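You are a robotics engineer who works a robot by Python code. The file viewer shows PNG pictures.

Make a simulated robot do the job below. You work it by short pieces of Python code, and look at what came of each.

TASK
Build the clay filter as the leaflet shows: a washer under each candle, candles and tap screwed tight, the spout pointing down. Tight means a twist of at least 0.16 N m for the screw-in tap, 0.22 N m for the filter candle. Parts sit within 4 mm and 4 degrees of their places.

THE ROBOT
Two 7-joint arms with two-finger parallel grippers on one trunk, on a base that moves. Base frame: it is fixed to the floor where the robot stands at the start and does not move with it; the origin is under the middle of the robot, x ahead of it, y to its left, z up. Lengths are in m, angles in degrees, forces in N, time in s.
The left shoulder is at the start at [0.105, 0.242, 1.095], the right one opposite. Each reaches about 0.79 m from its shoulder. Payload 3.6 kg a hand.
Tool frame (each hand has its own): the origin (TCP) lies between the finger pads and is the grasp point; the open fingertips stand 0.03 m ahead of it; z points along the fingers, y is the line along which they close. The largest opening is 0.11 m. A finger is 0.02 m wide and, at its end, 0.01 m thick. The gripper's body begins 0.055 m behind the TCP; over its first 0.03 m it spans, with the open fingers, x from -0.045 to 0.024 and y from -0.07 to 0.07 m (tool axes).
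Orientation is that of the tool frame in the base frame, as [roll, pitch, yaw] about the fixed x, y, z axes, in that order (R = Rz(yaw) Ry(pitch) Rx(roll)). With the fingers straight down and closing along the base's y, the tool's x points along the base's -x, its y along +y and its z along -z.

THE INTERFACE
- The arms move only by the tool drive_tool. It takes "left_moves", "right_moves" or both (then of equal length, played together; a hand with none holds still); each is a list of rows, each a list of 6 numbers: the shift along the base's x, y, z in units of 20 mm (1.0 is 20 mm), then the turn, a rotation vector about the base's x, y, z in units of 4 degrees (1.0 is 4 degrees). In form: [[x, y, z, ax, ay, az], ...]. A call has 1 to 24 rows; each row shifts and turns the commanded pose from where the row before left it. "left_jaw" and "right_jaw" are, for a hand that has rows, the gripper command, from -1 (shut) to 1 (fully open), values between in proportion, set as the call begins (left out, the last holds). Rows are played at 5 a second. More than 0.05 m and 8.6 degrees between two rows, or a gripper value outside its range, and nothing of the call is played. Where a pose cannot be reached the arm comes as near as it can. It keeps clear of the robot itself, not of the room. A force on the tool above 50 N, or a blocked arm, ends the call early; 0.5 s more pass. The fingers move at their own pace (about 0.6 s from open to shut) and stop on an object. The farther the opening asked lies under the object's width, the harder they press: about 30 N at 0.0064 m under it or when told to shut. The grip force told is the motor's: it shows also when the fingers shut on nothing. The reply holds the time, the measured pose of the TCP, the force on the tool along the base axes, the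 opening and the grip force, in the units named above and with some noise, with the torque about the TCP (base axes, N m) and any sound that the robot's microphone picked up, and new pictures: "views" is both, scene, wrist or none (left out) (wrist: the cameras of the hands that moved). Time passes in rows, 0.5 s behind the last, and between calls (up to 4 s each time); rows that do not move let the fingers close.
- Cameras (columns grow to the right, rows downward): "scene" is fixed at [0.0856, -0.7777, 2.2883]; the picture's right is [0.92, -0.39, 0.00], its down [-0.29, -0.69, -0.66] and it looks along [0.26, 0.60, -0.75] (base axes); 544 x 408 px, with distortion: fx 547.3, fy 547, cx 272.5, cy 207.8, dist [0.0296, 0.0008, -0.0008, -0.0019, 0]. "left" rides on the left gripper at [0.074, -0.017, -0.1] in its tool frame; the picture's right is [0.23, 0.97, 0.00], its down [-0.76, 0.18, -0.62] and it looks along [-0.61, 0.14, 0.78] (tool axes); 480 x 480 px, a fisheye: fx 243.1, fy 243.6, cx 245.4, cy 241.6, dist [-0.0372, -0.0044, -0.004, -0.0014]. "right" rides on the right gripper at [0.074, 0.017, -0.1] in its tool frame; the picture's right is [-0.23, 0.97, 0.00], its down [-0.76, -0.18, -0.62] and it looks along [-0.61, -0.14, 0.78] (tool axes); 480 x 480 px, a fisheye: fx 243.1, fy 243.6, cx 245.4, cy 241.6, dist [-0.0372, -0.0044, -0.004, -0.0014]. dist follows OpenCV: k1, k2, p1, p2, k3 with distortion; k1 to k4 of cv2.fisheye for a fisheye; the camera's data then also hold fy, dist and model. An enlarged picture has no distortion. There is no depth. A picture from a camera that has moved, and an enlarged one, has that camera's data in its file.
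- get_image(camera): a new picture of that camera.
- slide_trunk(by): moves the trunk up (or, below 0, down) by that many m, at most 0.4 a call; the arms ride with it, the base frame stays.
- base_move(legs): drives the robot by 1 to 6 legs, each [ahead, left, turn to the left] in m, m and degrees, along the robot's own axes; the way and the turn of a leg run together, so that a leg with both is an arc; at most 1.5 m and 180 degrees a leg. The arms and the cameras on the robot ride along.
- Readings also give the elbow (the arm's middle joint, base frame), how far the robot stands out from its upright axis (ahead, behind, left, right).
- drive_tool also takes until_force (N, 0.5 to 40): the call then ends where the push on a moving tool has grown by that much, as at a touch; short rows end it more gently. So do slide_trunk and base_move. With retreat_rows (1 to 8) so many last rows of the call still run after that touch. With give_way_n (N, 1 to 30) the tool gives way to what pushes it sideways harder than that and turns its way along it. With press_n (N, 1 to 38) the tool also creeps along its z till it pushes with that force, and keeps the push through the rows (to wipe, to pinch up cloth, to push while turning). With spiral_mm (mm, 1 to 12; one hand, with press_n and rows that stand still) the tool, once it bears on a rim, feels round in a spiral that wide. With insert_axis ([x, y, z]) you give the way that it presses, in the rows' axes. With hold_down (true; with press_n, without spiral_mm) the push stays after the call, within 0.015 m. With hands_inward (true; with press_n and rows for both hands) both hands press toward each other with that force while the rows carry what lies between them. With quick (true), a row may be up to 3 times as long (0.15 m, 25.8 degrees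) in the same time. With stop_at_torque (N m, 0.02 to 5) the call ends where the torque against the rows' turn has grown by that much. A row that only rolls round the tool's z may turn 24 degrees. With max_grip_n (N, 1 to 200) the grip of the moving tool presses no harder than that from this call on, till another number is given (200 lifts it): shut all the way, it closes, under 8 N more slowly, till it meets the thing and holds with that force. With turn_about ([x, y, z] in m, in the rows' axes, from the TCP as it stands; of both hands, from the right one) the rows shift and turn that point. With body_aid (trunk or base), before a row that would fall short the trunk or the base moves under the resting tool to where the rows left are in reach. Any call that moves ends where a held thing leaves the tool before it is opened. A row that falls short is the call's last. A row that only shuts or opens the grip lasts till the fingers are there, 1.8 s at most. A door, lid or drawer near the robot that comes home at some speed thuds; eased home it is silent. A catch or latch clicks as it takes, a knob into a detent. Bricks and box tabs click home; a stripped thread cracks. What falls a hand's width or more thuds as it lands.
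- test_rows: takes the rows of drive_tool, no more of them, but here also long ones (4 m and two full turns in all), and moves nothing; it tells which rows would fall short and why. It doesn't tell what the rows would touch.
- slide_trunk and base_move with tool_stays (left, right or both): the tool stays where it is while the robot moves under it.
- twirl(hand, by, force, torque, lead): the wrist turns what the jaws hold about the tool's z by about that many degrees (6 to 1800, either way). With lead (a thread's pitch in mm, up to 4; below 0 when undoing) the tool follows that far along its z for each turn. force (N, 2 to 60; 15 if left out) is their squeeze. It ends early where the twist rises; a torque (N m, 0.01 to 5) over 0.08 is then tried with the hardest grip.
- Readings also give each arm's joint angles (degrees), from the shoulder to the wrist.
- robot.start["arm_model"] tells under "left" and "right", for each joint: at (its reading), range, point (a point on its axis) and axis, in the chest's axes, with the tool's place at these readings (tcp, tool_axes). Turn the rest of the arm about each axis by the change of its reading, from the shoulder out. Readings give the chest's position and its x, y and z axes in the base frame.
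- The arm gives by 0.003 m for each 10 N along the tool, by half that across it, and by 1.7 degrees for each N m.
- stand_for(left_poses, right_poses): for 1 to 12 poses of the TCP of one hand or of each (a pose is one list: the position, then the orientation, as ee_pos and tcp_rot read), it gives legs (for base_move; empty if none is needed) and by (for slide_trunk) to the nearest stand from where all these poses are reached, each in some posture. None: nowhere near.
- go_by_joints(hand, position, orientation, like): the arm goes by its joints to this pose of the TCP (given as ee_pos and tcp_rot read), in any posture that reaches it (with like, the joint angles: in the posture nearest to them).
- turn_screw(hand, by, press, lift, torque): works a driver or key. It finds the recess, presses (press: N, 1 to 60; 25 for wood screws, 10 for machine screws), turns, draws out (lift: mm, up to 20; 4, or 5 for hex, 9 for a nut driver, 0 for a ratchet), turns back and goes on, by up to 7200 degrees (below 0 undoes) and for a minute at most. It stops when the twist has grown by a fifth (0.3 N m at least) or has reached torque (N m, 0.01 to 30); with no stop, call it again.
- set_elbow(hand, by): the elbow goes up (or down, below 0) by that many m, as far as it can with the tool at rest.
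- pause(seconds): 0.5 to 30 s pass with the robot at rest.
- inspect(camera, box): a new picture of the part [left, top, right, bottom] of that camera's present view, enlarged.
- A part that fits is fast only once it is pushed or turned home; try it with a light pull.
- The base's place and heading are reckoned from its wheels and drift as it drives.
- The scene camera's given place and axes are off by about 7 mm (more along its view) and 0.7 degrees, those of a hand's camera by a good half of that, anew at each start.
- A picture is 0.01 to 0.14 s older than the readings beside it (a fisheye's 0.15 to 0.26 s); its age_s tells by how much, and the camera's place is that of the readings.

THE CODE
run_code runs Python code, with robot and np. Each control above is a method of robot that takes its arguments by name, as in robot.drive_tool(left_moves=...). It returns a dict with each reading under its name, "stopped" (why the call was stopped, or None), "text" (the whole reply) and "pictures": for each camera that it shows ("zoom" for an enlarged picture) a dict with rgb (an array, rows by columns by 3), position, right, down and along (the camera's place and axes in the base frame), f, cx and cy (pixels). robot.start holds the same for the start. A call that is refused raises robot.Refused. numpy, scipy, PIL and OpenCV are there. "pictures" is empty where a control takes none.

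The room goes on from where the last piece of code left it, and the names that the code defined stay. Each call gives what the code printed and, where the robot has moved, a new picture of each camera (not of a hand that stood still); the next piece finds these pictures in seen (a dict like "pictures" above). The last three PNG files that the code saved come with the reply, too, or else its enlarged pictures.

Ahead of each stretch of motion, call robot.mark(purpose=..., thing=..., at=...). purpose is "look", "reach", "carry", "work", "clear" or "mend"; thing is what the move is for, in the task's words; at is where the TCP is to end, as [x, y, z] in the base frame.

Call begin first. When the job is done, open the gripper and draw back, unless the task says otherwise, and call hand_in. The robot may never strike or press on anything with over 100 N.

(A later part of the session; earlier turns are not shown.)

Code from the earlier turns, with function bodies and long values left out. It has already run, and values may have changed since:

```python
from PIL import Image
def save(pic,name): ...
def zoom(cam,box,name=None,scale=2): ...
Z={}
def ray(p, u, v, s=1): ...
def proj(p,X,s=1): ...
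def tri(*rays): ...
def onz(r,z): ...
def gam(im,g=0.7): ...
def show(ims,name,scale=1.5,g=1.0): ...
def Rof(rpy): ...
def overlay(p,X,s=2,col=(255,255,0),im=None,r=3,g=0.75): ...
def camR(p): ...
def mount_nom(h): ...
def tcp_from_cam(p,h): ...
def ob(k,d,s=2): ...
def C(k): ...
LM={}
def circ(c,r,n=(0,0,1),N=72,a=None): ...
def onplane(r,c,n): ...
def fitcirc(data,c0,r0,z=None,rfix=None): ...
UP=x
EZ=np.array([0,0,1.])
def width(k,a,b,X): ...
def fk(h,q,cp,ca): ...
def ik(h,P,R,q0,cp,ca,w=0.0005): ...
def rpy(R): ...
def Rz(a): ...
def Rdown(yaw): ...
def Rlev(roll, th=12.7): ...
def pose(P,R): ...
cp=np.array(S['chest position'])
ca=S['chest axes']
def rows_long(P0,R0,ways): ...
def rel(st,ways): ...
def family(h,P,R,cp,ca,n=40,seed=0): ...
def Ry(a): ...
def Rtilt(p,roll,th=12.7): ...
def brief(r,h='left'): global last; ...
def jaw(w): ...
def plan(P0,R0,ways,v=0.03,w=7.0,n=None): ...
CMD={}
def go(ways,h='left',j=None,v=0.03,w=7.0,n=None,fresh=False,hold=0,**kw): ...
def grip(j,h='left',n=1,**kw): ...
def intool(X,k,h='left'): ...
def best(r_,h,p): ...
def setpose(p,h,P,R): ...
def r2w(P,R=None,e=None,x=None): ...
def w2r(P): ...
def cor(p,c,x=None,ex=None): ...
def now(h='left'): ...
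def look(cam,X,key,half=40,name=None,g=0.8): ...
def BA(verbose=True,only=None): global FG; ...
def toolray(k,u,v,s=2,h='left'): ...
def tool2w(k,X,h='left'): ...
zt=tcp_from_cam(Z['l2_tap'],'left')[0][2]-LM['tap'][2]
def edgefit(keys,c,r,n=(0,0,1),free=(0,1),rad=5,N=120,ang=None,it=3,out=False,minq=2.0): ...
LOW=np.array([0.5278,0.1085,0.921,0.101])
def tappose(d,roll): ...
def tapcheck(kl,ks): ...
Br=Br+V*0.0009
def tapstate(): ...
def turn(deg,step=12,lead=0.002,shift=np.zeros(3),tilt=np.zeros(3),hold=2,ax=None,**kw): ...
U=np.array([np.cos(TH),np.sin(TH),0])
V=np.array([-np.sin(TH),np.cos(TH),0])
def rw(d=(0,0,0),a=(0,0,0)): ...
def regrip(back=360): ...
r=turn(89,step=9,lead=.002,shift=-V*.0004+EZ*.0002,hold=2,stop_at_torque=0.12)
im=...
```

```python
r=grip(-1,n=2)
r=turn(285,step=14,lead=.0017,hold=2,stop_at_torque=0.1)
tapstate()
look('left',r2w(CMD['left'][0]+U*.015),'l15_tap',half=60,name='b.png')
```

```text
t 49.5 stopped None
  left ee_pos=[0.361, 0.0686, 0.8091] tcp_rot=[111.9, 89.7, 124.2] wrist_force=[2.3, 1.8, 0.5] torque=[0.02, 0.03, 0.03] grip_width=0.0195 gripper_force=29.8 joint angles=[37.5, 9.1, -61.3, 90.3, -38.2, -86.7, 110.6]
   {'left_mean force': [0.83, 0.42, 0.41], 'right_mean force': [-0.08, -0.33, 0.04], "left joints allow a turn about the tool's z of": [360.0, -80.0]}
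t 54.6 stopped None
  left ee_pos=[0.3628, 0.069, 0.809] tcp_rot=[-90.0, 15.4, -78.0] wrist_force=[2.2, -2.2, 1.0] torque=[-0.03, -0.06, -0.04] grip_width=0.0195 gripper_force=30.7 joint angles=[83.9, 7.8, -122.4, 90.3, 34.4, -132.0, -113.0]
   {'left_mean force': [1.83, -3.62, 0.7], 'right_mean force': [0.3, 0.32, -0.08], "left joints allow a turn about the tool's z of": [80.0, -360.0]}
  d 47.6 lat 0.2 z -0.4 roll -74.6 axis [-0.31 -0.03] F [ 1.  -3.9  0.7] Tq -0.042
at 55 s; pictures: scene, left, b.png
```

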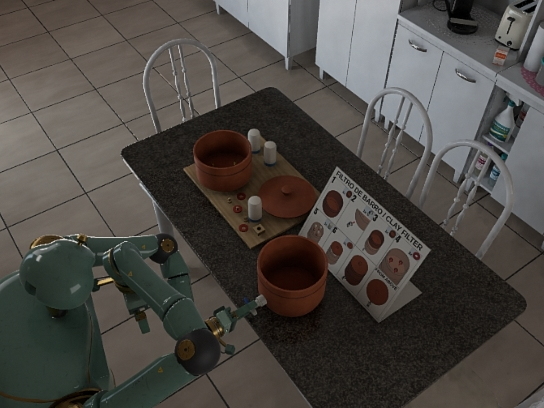

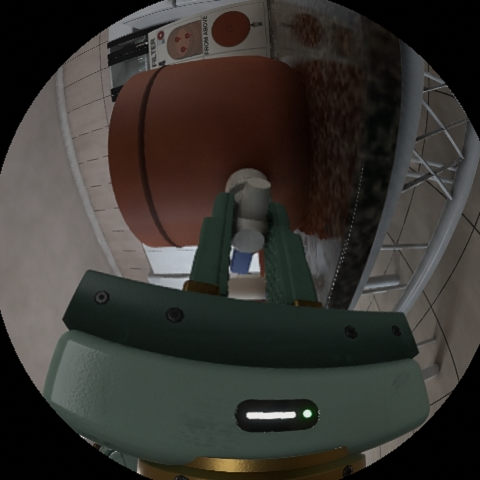

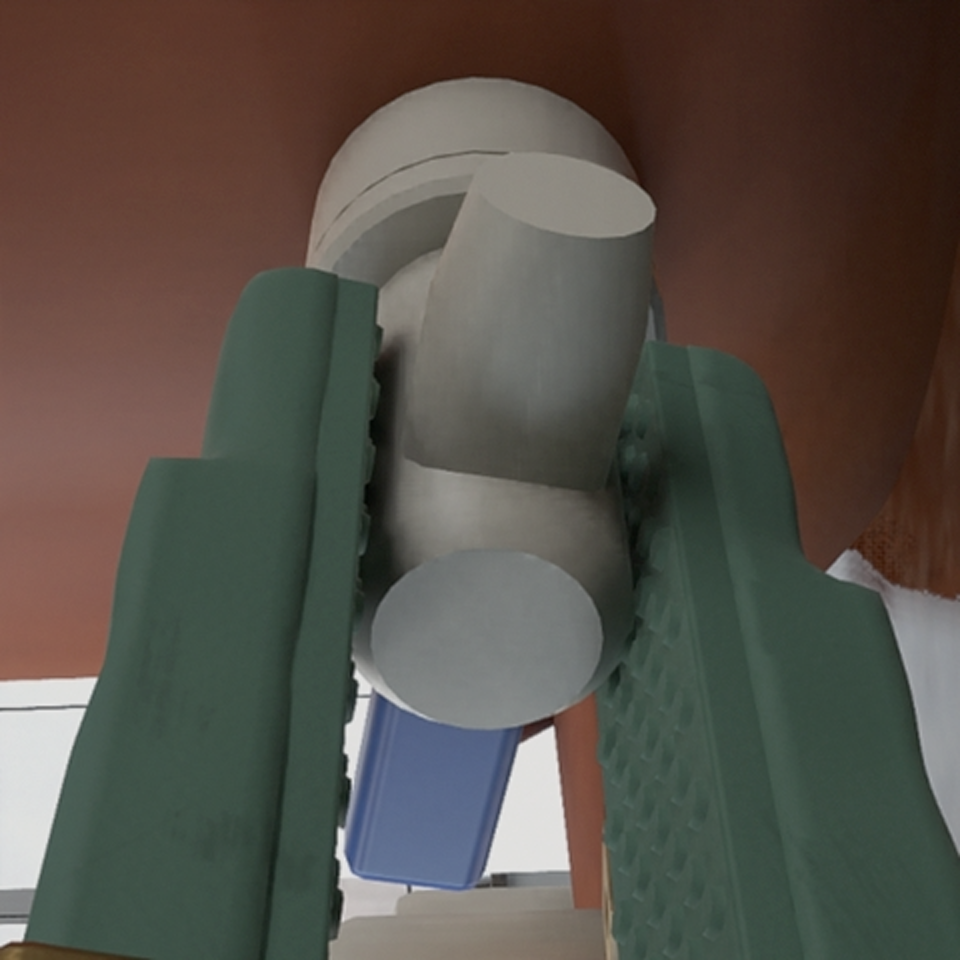

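```python
def tapangle(k,top,sp):
    a=onz(toolray(k,*top),zt); b=onz(toolray(k,*sp),zt+.0117); d=b-a
    rel_=np.degrees(np.arctan2(d[1],d[0])); x=tcp_from_cam(Z[k],'left')[1][:,0]
    print('tap in hand',a,round(rel_,1),'spout from down',round(rel_+np.degrees(np.arctan2(x@V,-x[2])),1))
tapangle('l14_tap',(472,623),(551,181)); tapangle('l15_tap',(487,639),(567,195))
r=turn(62,step=4.5,lead=.0015,shift=-V*.0003,hold=2,stop_at_torque=0.16)
tapstate()
look('left',r2w(CMD['left'][0]+U*.015),'l16_tap',half=60,name='b.png')
```

```text
tap in hand [-0.0004  0.      0.0021] -2.2 spout from down -2.2
tap in hand [-0.0011  0.0001  0.0021] -2.2 spout from down -76.8
t 58.4 stopped stopped in row 15 (left hand): the torque grew by the amount asked; the commanded pose is now the measured one
  left ee_pos=[0.363, 0.0695, 0.8087] tcp_rot=[-90.5, 76.3, -78.3] wrist_force=[1.3, -1.4, 0.1] torque=[0.09, -0.01, 0.03] grip_width=0.0195 gripper_force=30.4 joint angles=[93.7, -0.2, -136.5, 90.4, 52.6, -134.7, -158.2]
   {"left joints allow a turn about the tool's z of": [20.0, -360.0], 'stopped in row 15 (left hand)': 'the torque grew by the amount asked; the commanded pose is now the measured one'}
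  d 47.2 lat 0.6 z -0.3 roll -13.7 axis [-0.21 -0.1 ] F [ 1.  -1.6  0.1] Tq 0.086
at 58 s; pictures: scene, left, b.png
```

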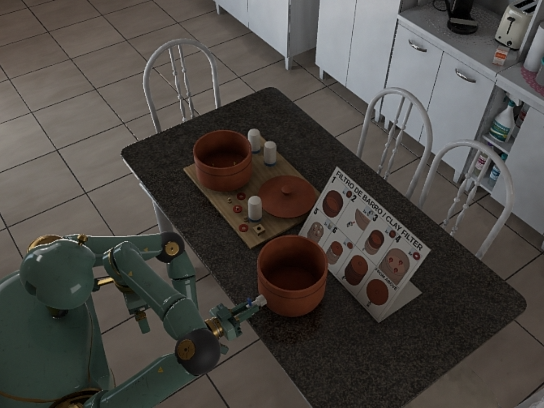

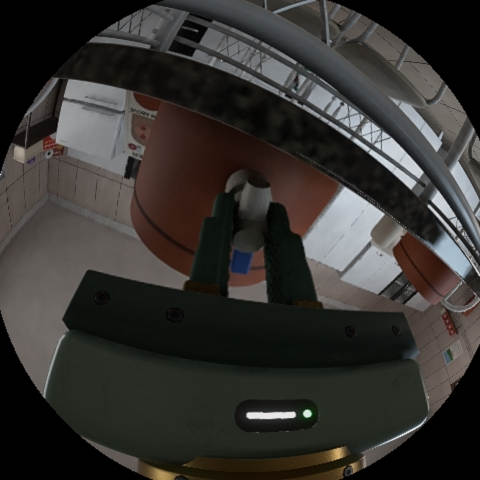

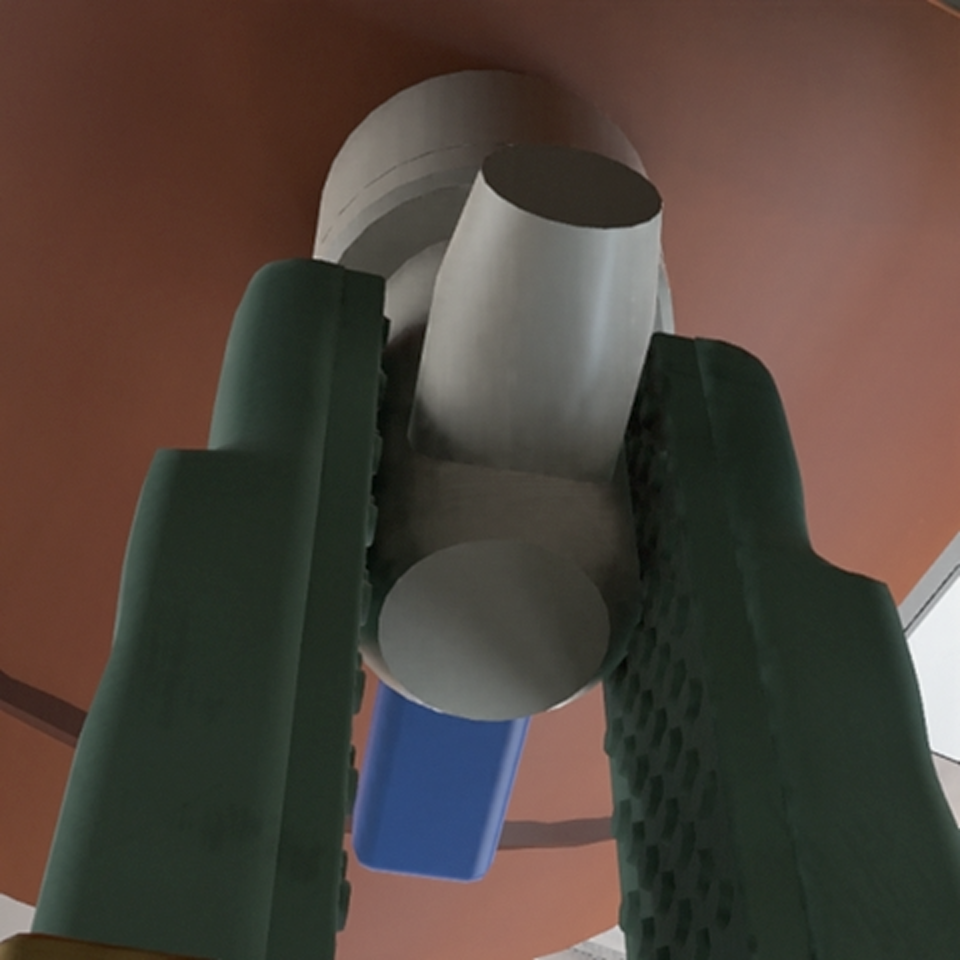

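```python
tapangle('l16_tap',(494,630),(572,186))
r=turn(9,step=2,lead=.001,hold=2,stop_at_torque=0.55)
tapstate(); print([l for l in r['text'].split('\n') if 'sound' in l or 'hear' in l])
look('left',r2w(CMD['left'][0]+U*.015),'l17_tap',half=60,name='b.png')
```

```text
tap in hand [-0.001   0.      0.0021] -2.4 spout from down -16.1
t 60.9 stopped None
  left ee_pos=[0.3629, 0.0695, 0.8094] tcp_rot=[-92.0, 84.4, -79.8] wrist_force=[1.2, 0.3, -1.0] torque=[-0.25, -0.03, 0.03] grip_width=0.0195 gripper_force=30.3 joint angles=[94.9, -1.5, -138.3, 90.4, 54.7, -134.3, -164.6]
   {'left_mean force': [1.99, 1.03, -0.04], 'right_mean force': [-0.25, 0.09, 0.27], "left joints allow a turn about the tool's z of": [10.0, -360.0]}
  d 47.1 lat 0.3 z -0.4 roll -5.6 axis [-0.15 -0.2 ] F [ 2.2  0.6 -0. ] Tq -0.251
[]
at 61 s; pictures: scene, left, b.png
```

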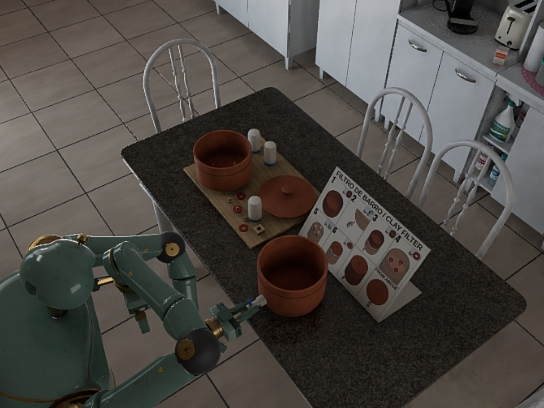

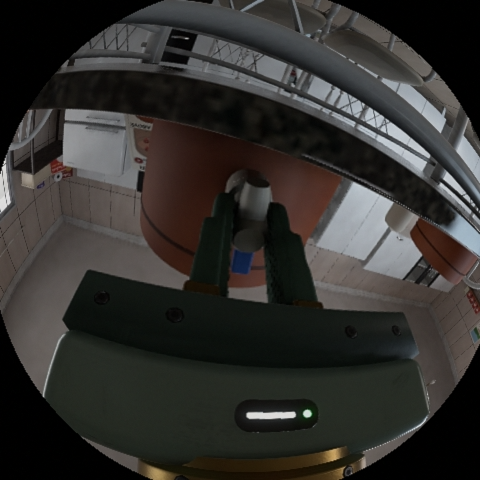

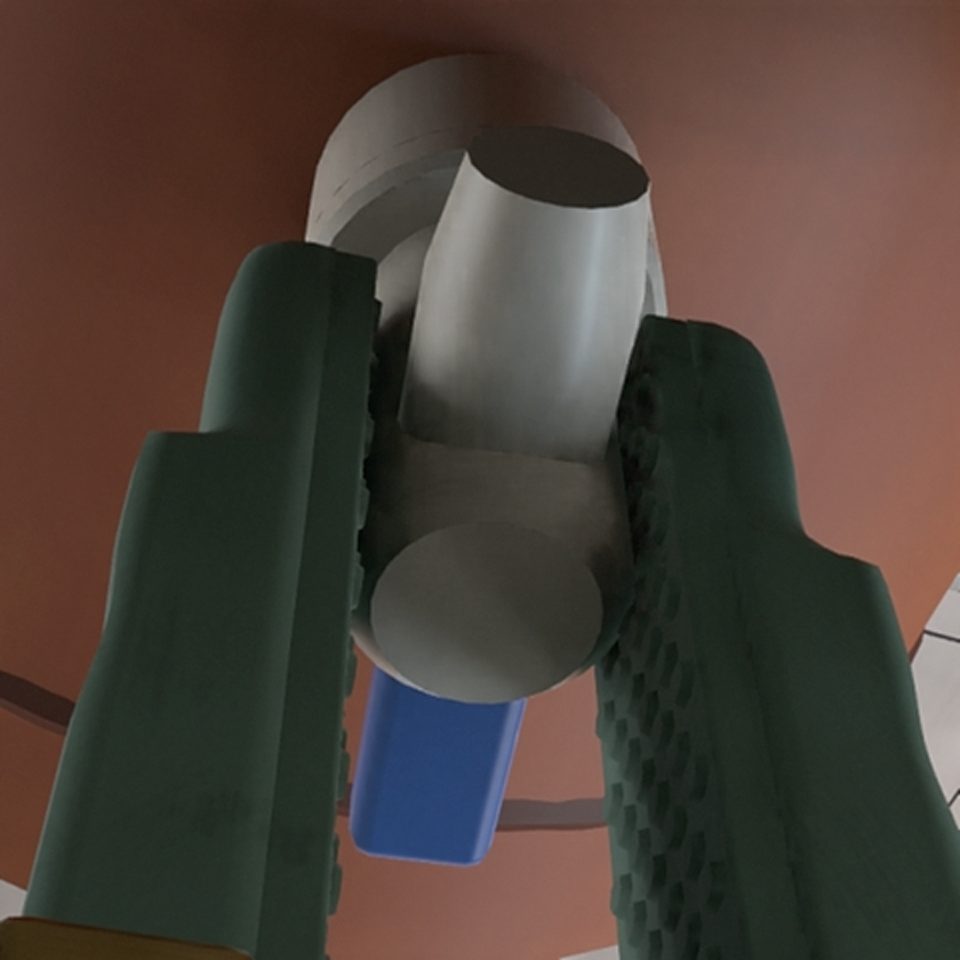

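```python
tapangle('l17_tap',(486,613),(558,167))
r=turn(9,step=2,lead=.002,hold=2,stop_at_torque=0.25)
tapstate(); print(r['text'])
look('left',r2w(CMD['left'][0]+U*.015),'l18_tap',half=60,name='b.png'); look('scene',LM['boss'],'s18_tap',half=26,name='a.png')
```

```text
tap in hand [-0.001   0.      0.0021] -3.3 spout from down -8.9
t 62.6 stopped None
  left ee_pos=[0.3622, 0.0694, 0.8109] tcp_rot=[91.4, 86.6, 103.5] wrist_force=[2.9, 0.9, 2.4] torque=[-0.27, -0.11, -0.04] grip_width=0.0195 gripper_force=30.4 joint angles=[96.1, -2.9, -140.3, 90.4, 56.9, -134.1, -171.8]
   {'left_mean force': [1.92, 1.16, 1.45], 'right_mean force': [-0.28, 0.25, 0.08], "left joints allow a turn about the tool's z of": [0.0, -360.0]}
  d 47.5 lat 0.6 z 0.2 roll 3.4 axis [-0.17 -0.07] F [2.1 0.7 1.4] Tq -0.287
t: 62.6
left_ee_pos: [0.3622, 0.0694, 0.8109]
left_tcp_rot: [91.4, 86.6, 103.5]
left_wrist_force: [2.9, 0.9, 2.4]
left_mean force: [1.92, 1.16, 1.45]
left_torque: [-0.27, -0.11, -0.04]
left_grip_width: 0.0195
left_gripper_force: 30.4
left_joint angles: [96.1, -2.9, -140.3, 90.4, 56.9, -134.1, -171.8]
left_elbow: [0.1878, 0.2149, 1.0305]
right_ee_pos: [0.062, 0.036, 1.0702]
right_tcp_rot: [-180.0, -0.1, 179.8]
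right_wrist_force: [-0.1, 0.4, -0.6]
right_mean force: [-0.28, 0.25, 0.08]
right_torque: [0.02, 0.0, -0.01]
right_grip_width: 0.1102
right_gripper_force: 0.0
right_joint angles: [133.7, 6.3, -79.7, 117.1, -91.0, 106.2, -100.8]
right_elbow: [0.1499, -0.2414, 1.2577]
left joints allow a turn about the tool's z of: [0.0, -360.0]
trunk travel left (down, up): [-0.213, 0.55]
robot x, y, heading: [-0.2257, 0.0031, -0.2]
stands out: [0.618, 0.299, 0.304, 0.314]
chest position: [-0.1367, 0.0076, 1.1012]
chest axes: [[0.9717, -0.0032, -0.2364], [0.0032, 1.0, -0.0002], [0.2364, -0.0006, 0.9717]]
at 63 s; pictures: scene, left, b.png, a.png
```

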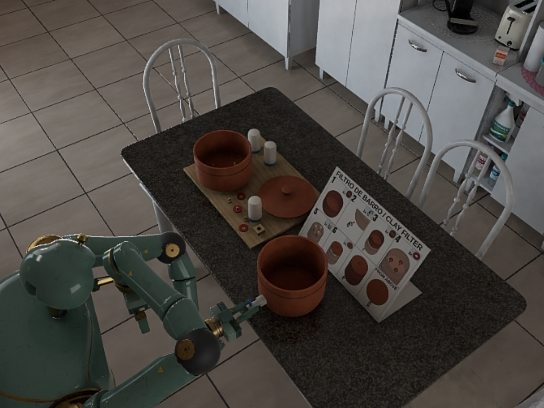

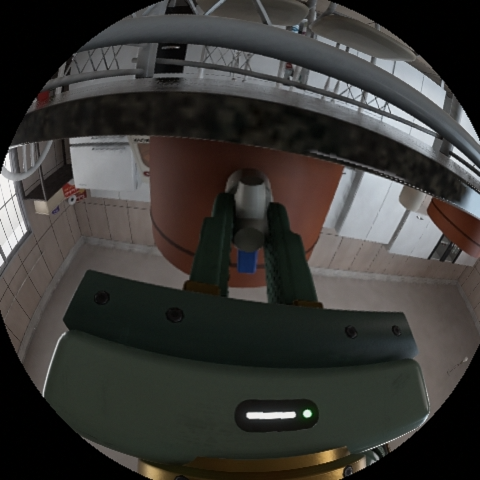

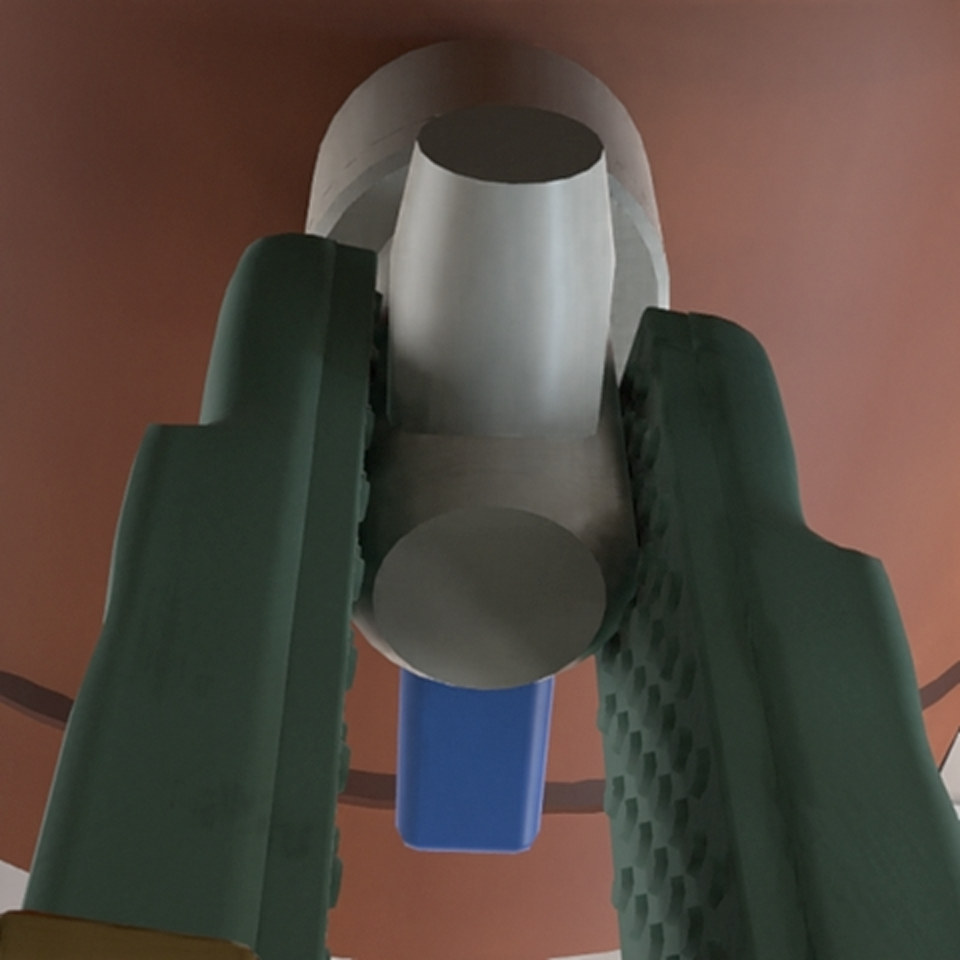

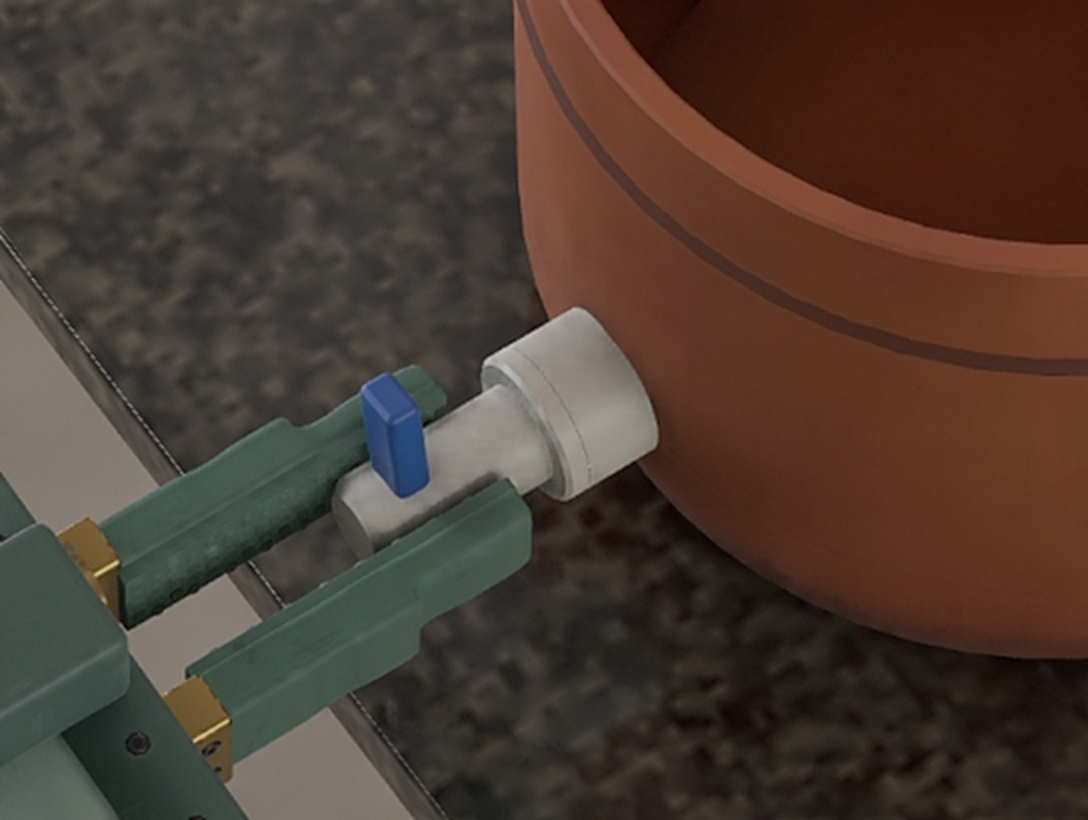

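```python
tapangle('l18_tap',(490,598),(510,144))
for a in (4,6,8,10,12):
    print(a,robot.test_rows(left_moves=[rw(a=U*2)]*(a//2))['text'])
```

```text
tap in hand [-0.0003  0.0001  0.0021] -10.3 spout from down -6.8
4 every row is in reach
6 every row is in reach
8 every row is in reach
10 every row is in reach
12 every row is in reach
at 63 s; pictures: scene
```

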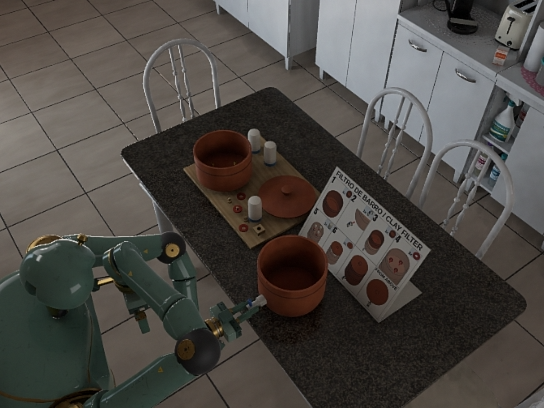

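```python
r=turn(6,step=1.3,lead=.002,hold=2,stop_at_torque=0.25)
tapstate(); print({k:v for k,v in r.items() if 'sound' in k or 'hear' in k})
look('left',r2w(CMD['left'][0]+U*.015),'l19_tap',half=60,name='b.png'); look('scene',LM['boss'],'s19_tap',half=26,name='a.png')
```

```text
t 64.3 stopped None
  left ee_pos=[0.3623, 0.0695, 0.8107] tcp_rot=[90.0, 80.5, 102.0] wrist_force=[5.0, -0.6, -0.7] torque=[-0.28, -0.12, 0.0] grip_width=0.0195 gripper_force=29.4 joint angles=[100.0, -8.0, -146.8, 90.5, 63.6, -132.0, -172.2]
   {'left_mean force': [4.85, 0.16, -0.12], 'right_mean force': [-0.46, -0.33, -0.29], "left joints allow a turn about the tool's z of": [0.0, -360.0]}
  d 46.5 lat 1.3 z -0.3 roll 9.5 axis [-0.22  0.01] F [ 4.8 -0.9 -0.1] Tq -0.299
{}
at 64 s; pictures: scene, left, b.png, a.png
```

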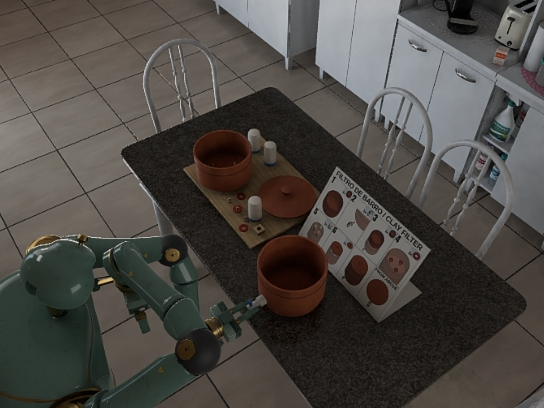

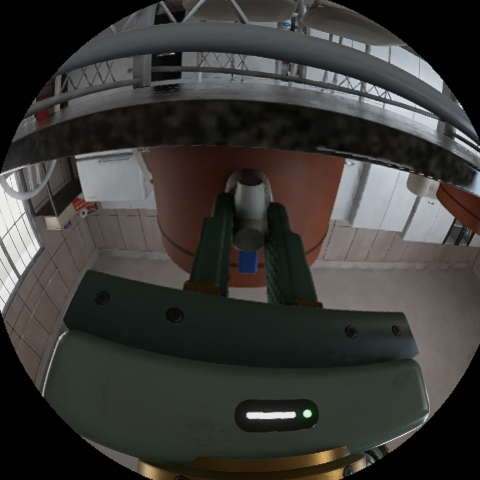

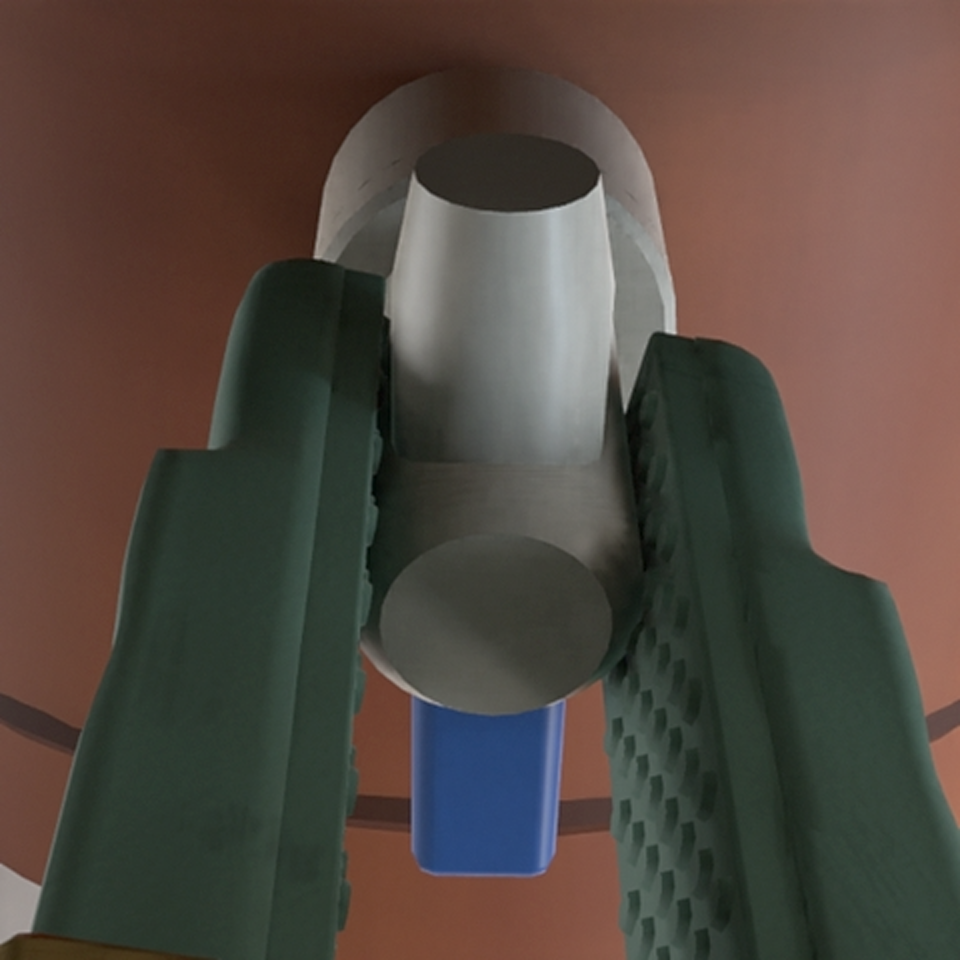

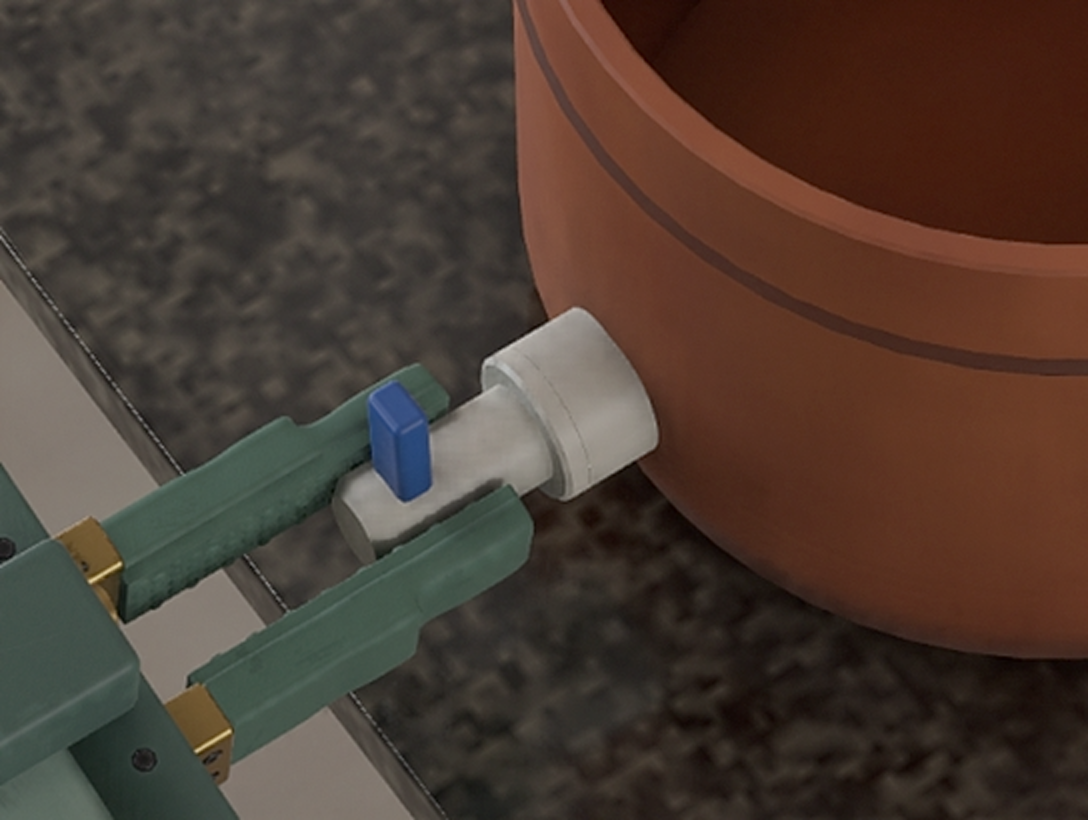

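```python
tapangle('l19_tap',(496,624),(507,172))
robot.mark(purpose='clear',thing='screw-in tap',at=(Br-U*0.10).tolist())
r=grip(jaw(.036),n=1); tapstate()
look('left',r2w(CMD['left'][0]+U*.015),'l20_tap',half=60,name='b.png',g=0.6)
```

```text
tap in hand [-0.0005  0.      0.0021] -11.4 spout from down -1.9
t 65.3 stopped None
  left ee_pos=[0.3625, 0.0699, 0.8105] tcp_rot=[90.5, 80.5, 102.5] wrist_force=[-0.3, -0.1, 0.1] torque=[-0.01, 0.0, 0.01] grip_width=0.0356 gripper_force=0.2 joint angles=[100.0, -7.9, -146.8, 90.7, 63.5, -131.9, -172.2]
   {'left_mean force': [1.11, -0.5, -0.42], 'right_mean force': [0.06, -0.15, -0.26], "left joints allow a turn about the tool's z of": [0.0, -360.0]}
  d 47.3 lat 1.7 z -0.5 roll 9.5 axis [-0.25 -0.08] F [ 1.  -0.7 -0.4] Tq -0.01
at 65 s; pictures: scene, left, b.png
```

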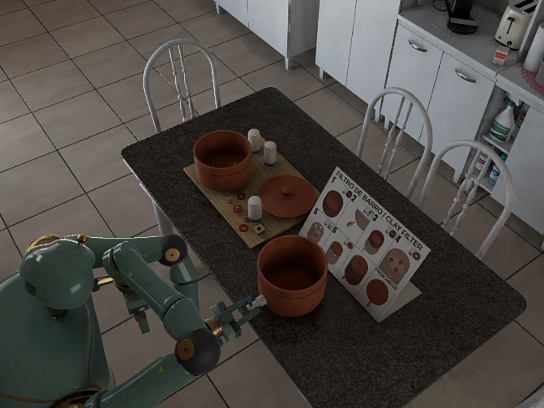

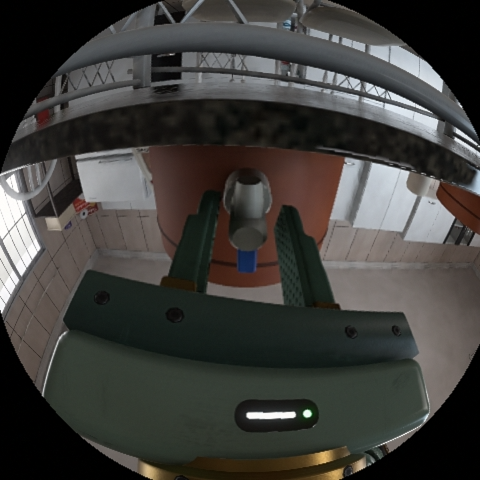

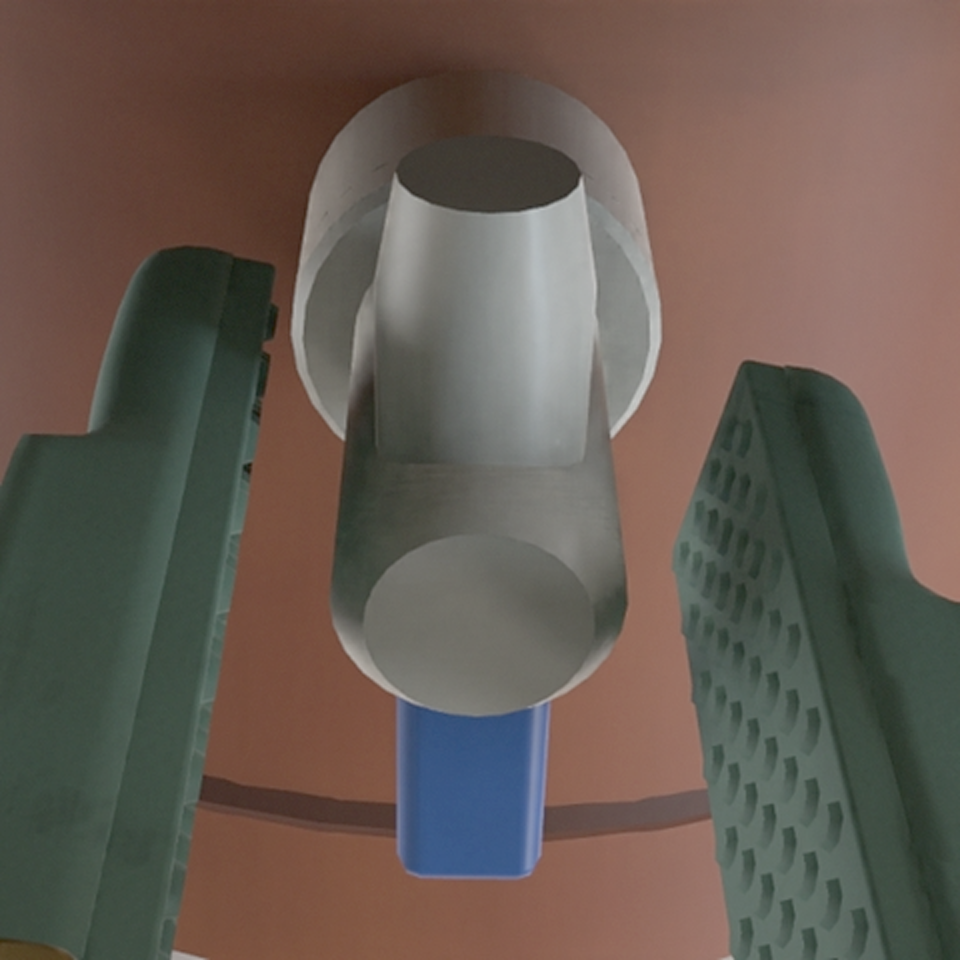

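```python
tapangle('l20_tap',(479,626),(489,174))
a=edgefit(['s4_up','l_up'],UP[:3],.1008,free=(0,1,2,3),ang={'s4_up':[(160,340)],'l_up':[(110,220)]},rad=4); UP=a
im=overlay(C('s4_up'),circ(a[:3],a[3]),r=1,g=0.55)
for z,c in ((0.79,(0,255,0)),(0.80,(0,255,255))): overlay(C('s4_up'),circ([a[0],a[1],z],.1,a=np.radians(np.arange(20,130,5))),r=1,im=im,col=c)
overlay(C('s4_up'),circ([a[0],a[1],.786],.108,a=np.radians(np.arange(170,340,5))),r=1,im=im)
Image.fromarray(im).save('a.png')
show(Z['s4_lid']['rgb'],'b.png',2,.6)
look('scene',r2w(CMD['left'][0]-U*.06),'s20_hand',half=30,name='c.png',g=.6)
```

```text
tap in hand [-0.0001 -0.0007  0.0021] -11.5 spout from down -2.0
fit [0.5003 0.6898 0.9066 0.1005] n 97 med 0.04
at 65 s; pictures: a.png, b.png, c.png
```

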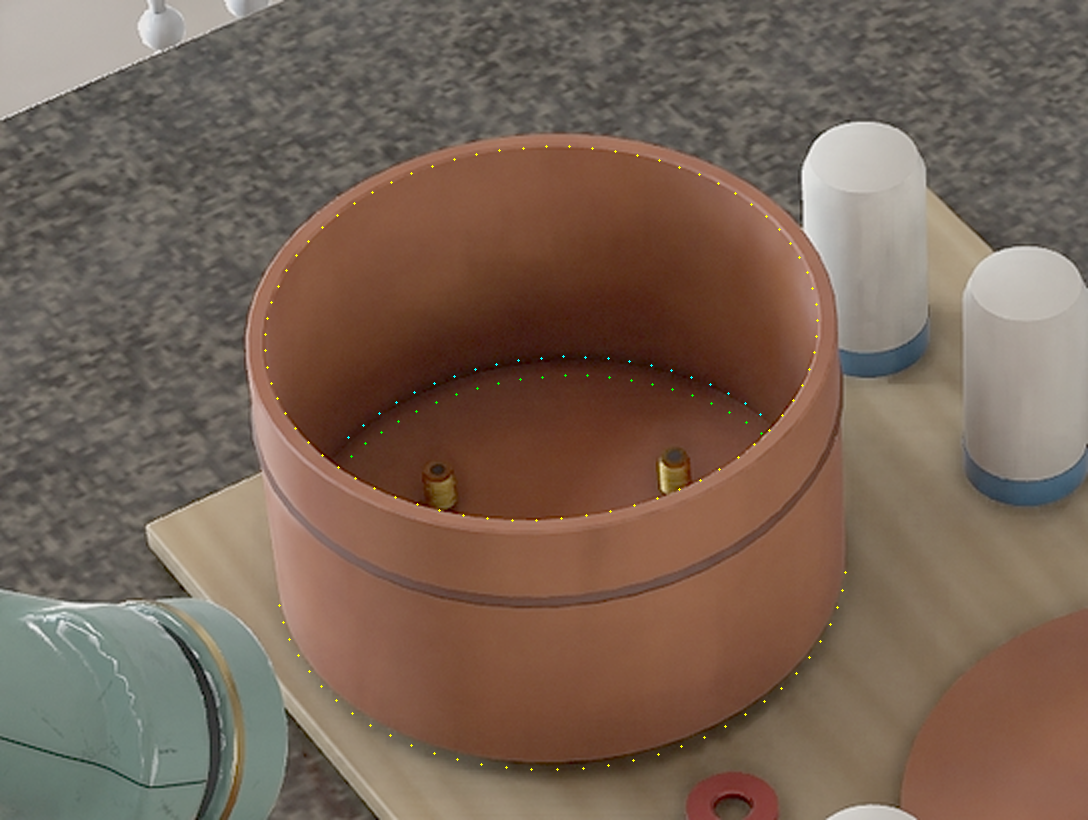

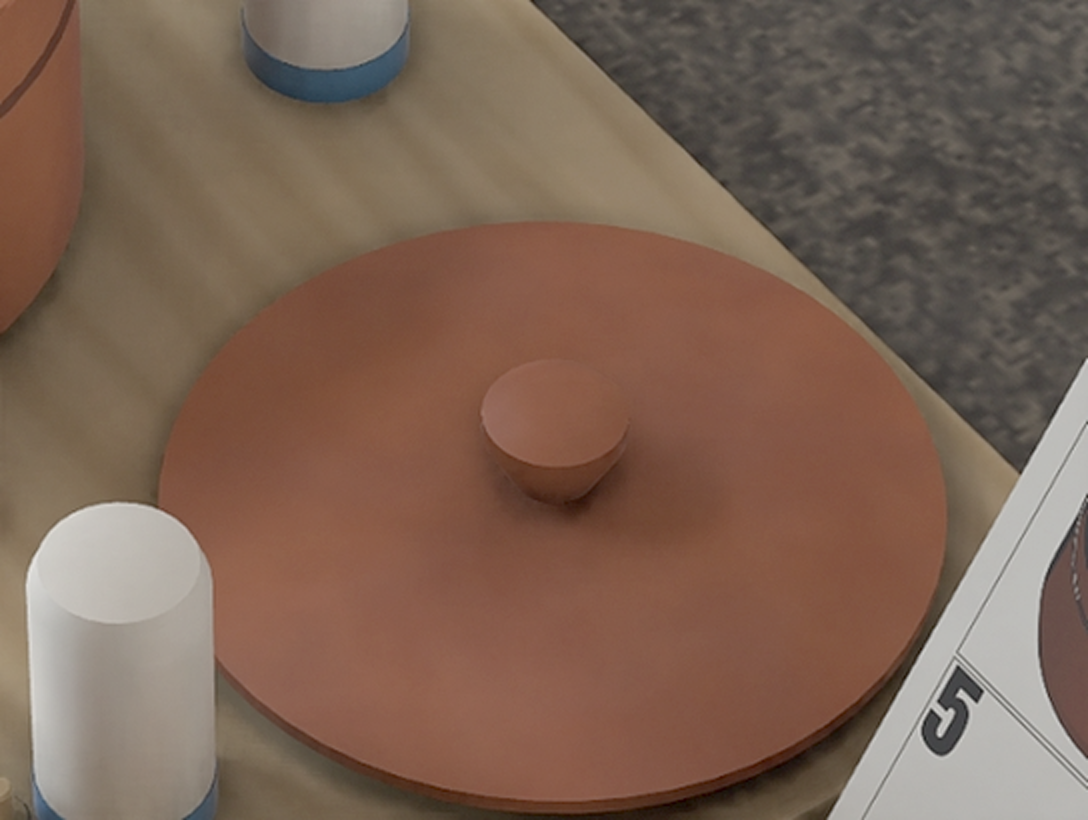

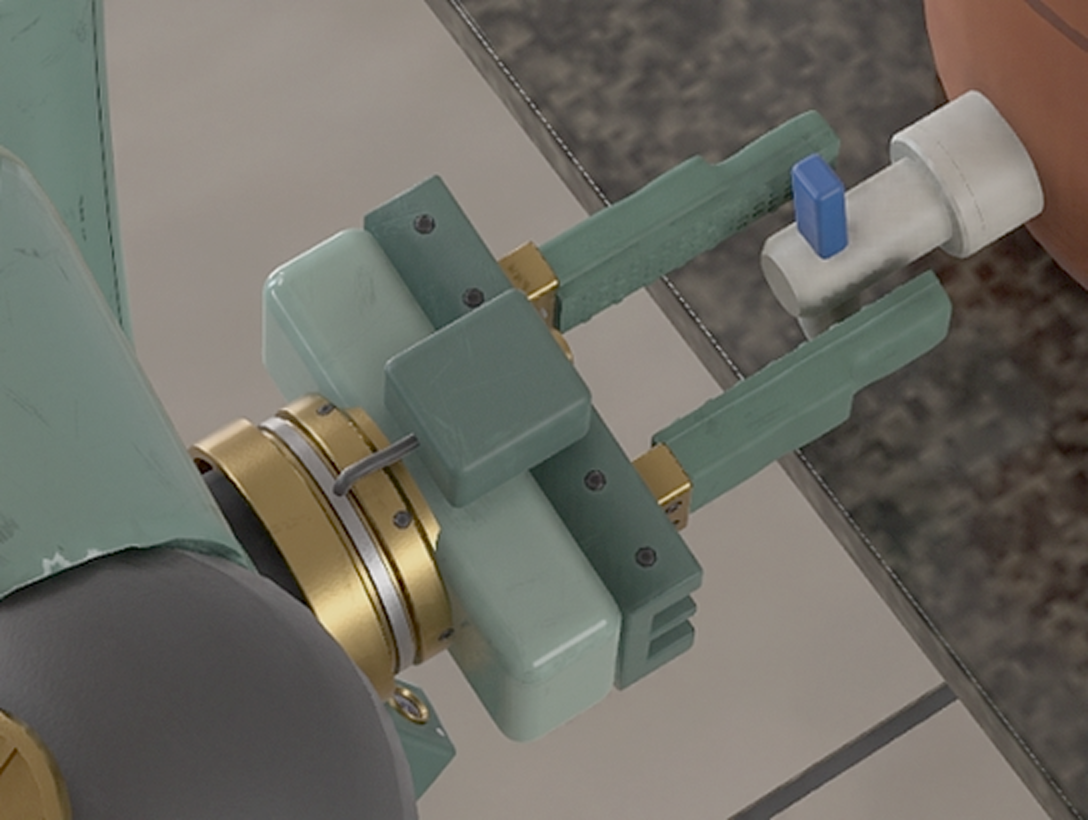

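```python
P,R=r2w(*tcp_from_cam(Z['l20_tap'],'left'))
for x,ps in ((-.024,[(439,175),(702,570),(364,217),(627,614)]),(-.045,[(516,286),(591,395),(457,477),(385,362)])):
    for uv in ps: print(R.T@(onplane(ray(C('s20_hand'),*uv,2),P+R[:,0]*x,R[:,0])-P))
ob('s4_up',{'st1':(675,455),'st2':(438,469),'bc2':(146,526),'c3':(864,157),'c2':(1025,284)}); ob('l_up',{'st2':(421,396)})
X,e=tri(ray(C('s4_up'),438,469,2),ray(C('l_up'),421,396,2)); print(X,e)
for uv in ((675,455),(438,469)):
    d=onz(ray(C('s4_up'),*uv,2),X[2])[:2]-UP[:2]; print(np.linalg.norm(d),np.degrees(np.arctan2(d[1],d[0])))
for n,uv in (('c2',(1025,284)),('c3',(864,157))):
    LM[n]=onz(ray(C('s4_up'),*uv,2),LM['c1'][2]); print(n,LM[n])
def dirv(a): return np.array([np.cos(np.radians(a)),np.sin(np.radians(a)),0])
L0=np.array([LOW[0],LOW[1],0]); U0=np.array([UP[0],UP[1],0])
seq=[('potpre',U0+dirv(110)*.104+EZ*.99,200),('pot',U0+dirv(110)*.104+EZ*.87,200),('potup',U0+dirv(110)*.104+EZ*1.04,200),('mid',np.array([.5,.45,1.04]),200),('place',L0+dirv(110)*.104+EZ*1.0,200),
 ('wC',LM['washC']+EZ*.026,200),('s1up',L0+dirv(12.6)*.053+EZ*1.16,192),('s1',L0+dirv(12.6)*.053+EZ*.96,192),('s3up',L0+dirv(252.6)*.053+EZ*1.16,100),('s3',L0+dirv(252.6)*.053+EZ*.96,100),('c1up',LM['c1']+EZ*.2,192),('c3',LM['c3']-EZ*.005,220),('c3up',LM['c3']+EZ*.1,220),('c2',LM['c2']-EZ*.005,220),('knob',LM['knob']+EZ*.012,220)]
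for st in ([.06,.23,-12],[.075,.22,-5]):
    print(st); q=np.array([120,64,-105,98,131,-107,-90.])
    for n,P,yaw in seq:
        (Pp,Rr),=rel(st,[(P,Rdown(yaw))]); q,e=ik('left',Pp,Rr,0.5*q+0.5*np.r_[120,40,-105,98,121,-100,q[6]],cp,ca); print('  ',n,np.round(q),round(e,3),fk('left',q,cp,ca)[2][3])
```

```text
[-0.024   0.0533 -0.0558]
[-0.024  -0.0562 -0.0554]
[-0.024   0.0534 -0.0753]
[-0.024  -0.056  -0.0746]
[-0.045   0.0143 -0.0604]
[-0.045  -0.016  -0.0599]
[-0.045  -0.0167 -0.0944]
[-0.045   0.0142 -0.0939]
[0.466  0.7284 0.8134] [0.1, 0.1]
0.052839927806246044 12.832986290426996
0.05160722779279576 131.79431646839345
c2 [0.6893 0.6857 0.8669]
c3 [0.6594 0.7768 0.8669]
[0.06, 0.23, -12]
   potpre [ 114.  111.  -80.   99.  144. -141. -106.] 0.0 [0.0204 0.5429 1.0854]
   pot [ 119.  115. -104.  101.  119. -110. -125.] 0.0 [0.0057 0.5366 1.0617]
   potup [  92.  111.  -58.   96.  152. -142. -105.] 0.0 [0.0234 0.5421 1.1284]
   mid [ 132.   72.  -93.  128.  159. -130.  -43.] 0.0 [0.2155 0.5288 1.1532]
   place [ 125.   26.  -96.  113.  142. -104.  -30.] 0.0 [0.3788 0.3518 1.2002]
   wC [ 102.   65. -112.  136.   99.  -89.  -49.] 0.0 [0.2595 0.5134 1.08  ]
   s1up [ 129.    2.  -80.   60.  164. -143.  -37.] 0.036 [0.3848 0.2262 1.2357]
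   s1 [ 111.   10.  -89.   82.  134. -113.  -47.] 0.0 [0.4151 0.2652 1.1331]
   s3up [ 130.   -7.  -76.   61.  164. -143. -118.] 0.037 [0.3771 0.1753 1.2359]
   s3 [ 110.   -1.  -88.   82.  134. -114. -128.] 0.0 [0.4143 0.2076 1.1322]
   c1up [ 154.   63. -118.  119.  157. -119.  -64.] 0.0 [0.2192 0.5086 1.2124]
   c3 [ 115.   74. -117.   55.  130.  -94. -120.] 0.0 [0.2169 0.5339 1.1039]
   c3up [ 127.   74. -112.   55.  133. -116. -109.] 0.0 [0.2133 0.5331 1.1314]
   c2 [ 113.   69. -113.   66.  127.  -94. -105.] 0.0 [0.2413 0.5233 1.1056]
   knob [ 112.   57. -115.   89.  120.  -85.  -73.] 0.0 [0.2962 0.4891 1.1101]
[0.075, 0.22, -5]
   potpre [ 120.  102.  -87.   99.  143. -140. -105.] 0.0 [0.0689 0.5525 1.0863]
   pot [ 118.  105. -107.  100.  119. -106. -125.] 0.0 [0.0538 0.5497 1.0733]
   potup [ 103.   99.  -65.   95.  157. -153.  -94.] 0.0 [0.0803 0.5535 1.1079]
   mid [ 131.   63.  -94.  125.  155. -124.  -48.] 0.0 [0.2535 0.5067 1.1708]
   place [ 126.   18.  -96.  110.  142. -101.  -34.] 0.0 [0.3887 0.3102 1.2091]
   wC [ 102.   56. -110.  133.  100.  -89.  -50.] 0.0 [0.3001 0.4859 1.0784]
   s1up [ 129.   -7.  -76.   53.  164. -147.  -37.] 0.018 [0.3796 0.1747 1.2308]
   s1 [ 109.    1.  -87.   77.  133. -115.  -48.] 0.0 [0.4157 0.2168 1.1273]
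   s3up [ 130.  -16.  -71.   54.  164. -147. -118.] 0.02 [0.3636 0.1281 1.2313]
   s3 [ 109.   -9.  -86.   78.  133. -115. -129.] 0.0 [0.4064 0.1621 1.1272]
   c1up [ 151.   55. -116.  116.  156. -112.  -71.] 0.0 [0.2514 0.4804 1.2353]
   c3 [ 111.   64. -114.   52.  131.  -94. -121.] 0.0 [0.265  0.5106 1.1036]
   c3up [ 123.   64. -111.   51.  136. -113. -112.] 0.0 [0.2611 0.5094 1.1399]
   c2 [ 110.   59. -111.   62.  128.  -93. -106.] 0.0 [0.2878 0.4955 1.1064]
   knob [ 110.   47. -114.   86.  121.  -85.  -74.] 0.0 [0.3353 0.4532 1.1108]
at 65 s; pictures: none, as the robot has not moved
```

```python
P1,R1=now()
r=go([(P1-U*.034,R1@Rz(-8)),(P1-U*.055+EZ*.012,R1@Rz(-25))],fresh=True,v=0.014)
robot.mark(purpose='reach',thing='upper pot',at=(U0+dirv(12.6)*.104+EZ*.872).tolist())
r=robot.slide_trunk(by=0.1); brief(r,'both'); print(r['chest position'],r['chest axes'],r['stands out'])
```

```text
t 67.3 stopped None
  left ee_pos=[0.3087, 0.0588, 0.8234] tcp_rot=[-90.3, 74.9, -78.2] wrist_force=[0.2, 0.9, 0.3] torque=[-0.02, -0.01, 0.0] grip_width=0.0356 gripper_force=0.0 joint angles=[91.5, 0.2, -132.9, 100.0, 70.0, -159.8, -140.3]
   {"left joints allow a turn about the tool's z of": [40.0, -360.0]}
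  err mm: read [0.6 0.5 1.2] cam [-1.   0.4 -0.3] deg [0.32 0.05 0.04]
t 69.0 stopped None
  left ee_pos=[0.3096, 0.0571, 0.9212] tcp_rot=[-90.4, 75.0, -78.2] wrist_force=[-0.1, 0.0, -0.4] torque=[-0.01, -0.03, 0.0] grip_width=0.0356 gripper_force=0.1 joint angles=[82.9, 3.4, -127.9, 93.6, 49.1, -141.7, -160.9]
  right ee_pos=[0.0636, 0.0358, 1.1701] tcp_rot=[-179.9, -0.4, 179.8] wrist_force=[-0.8, -0.3, -0.3] torque=[0.0, 0.01, -0.01] grip_width=0.1102 gripper_force=0.0 joint angles=[130.1, 8.2, -85.7, 112.5, -89.2, 103.6, -108.2]
[-0.1707, 0.0081, 1.2001] [[0.9905, -0.0033, -0.1373], [0.0033, 1.0, 0.0], [0.1373, -0.0004, 0.9905]] [0.567, 0.299, 0.311, 0.317]
at 69 s; pictures: scene, right, left
```

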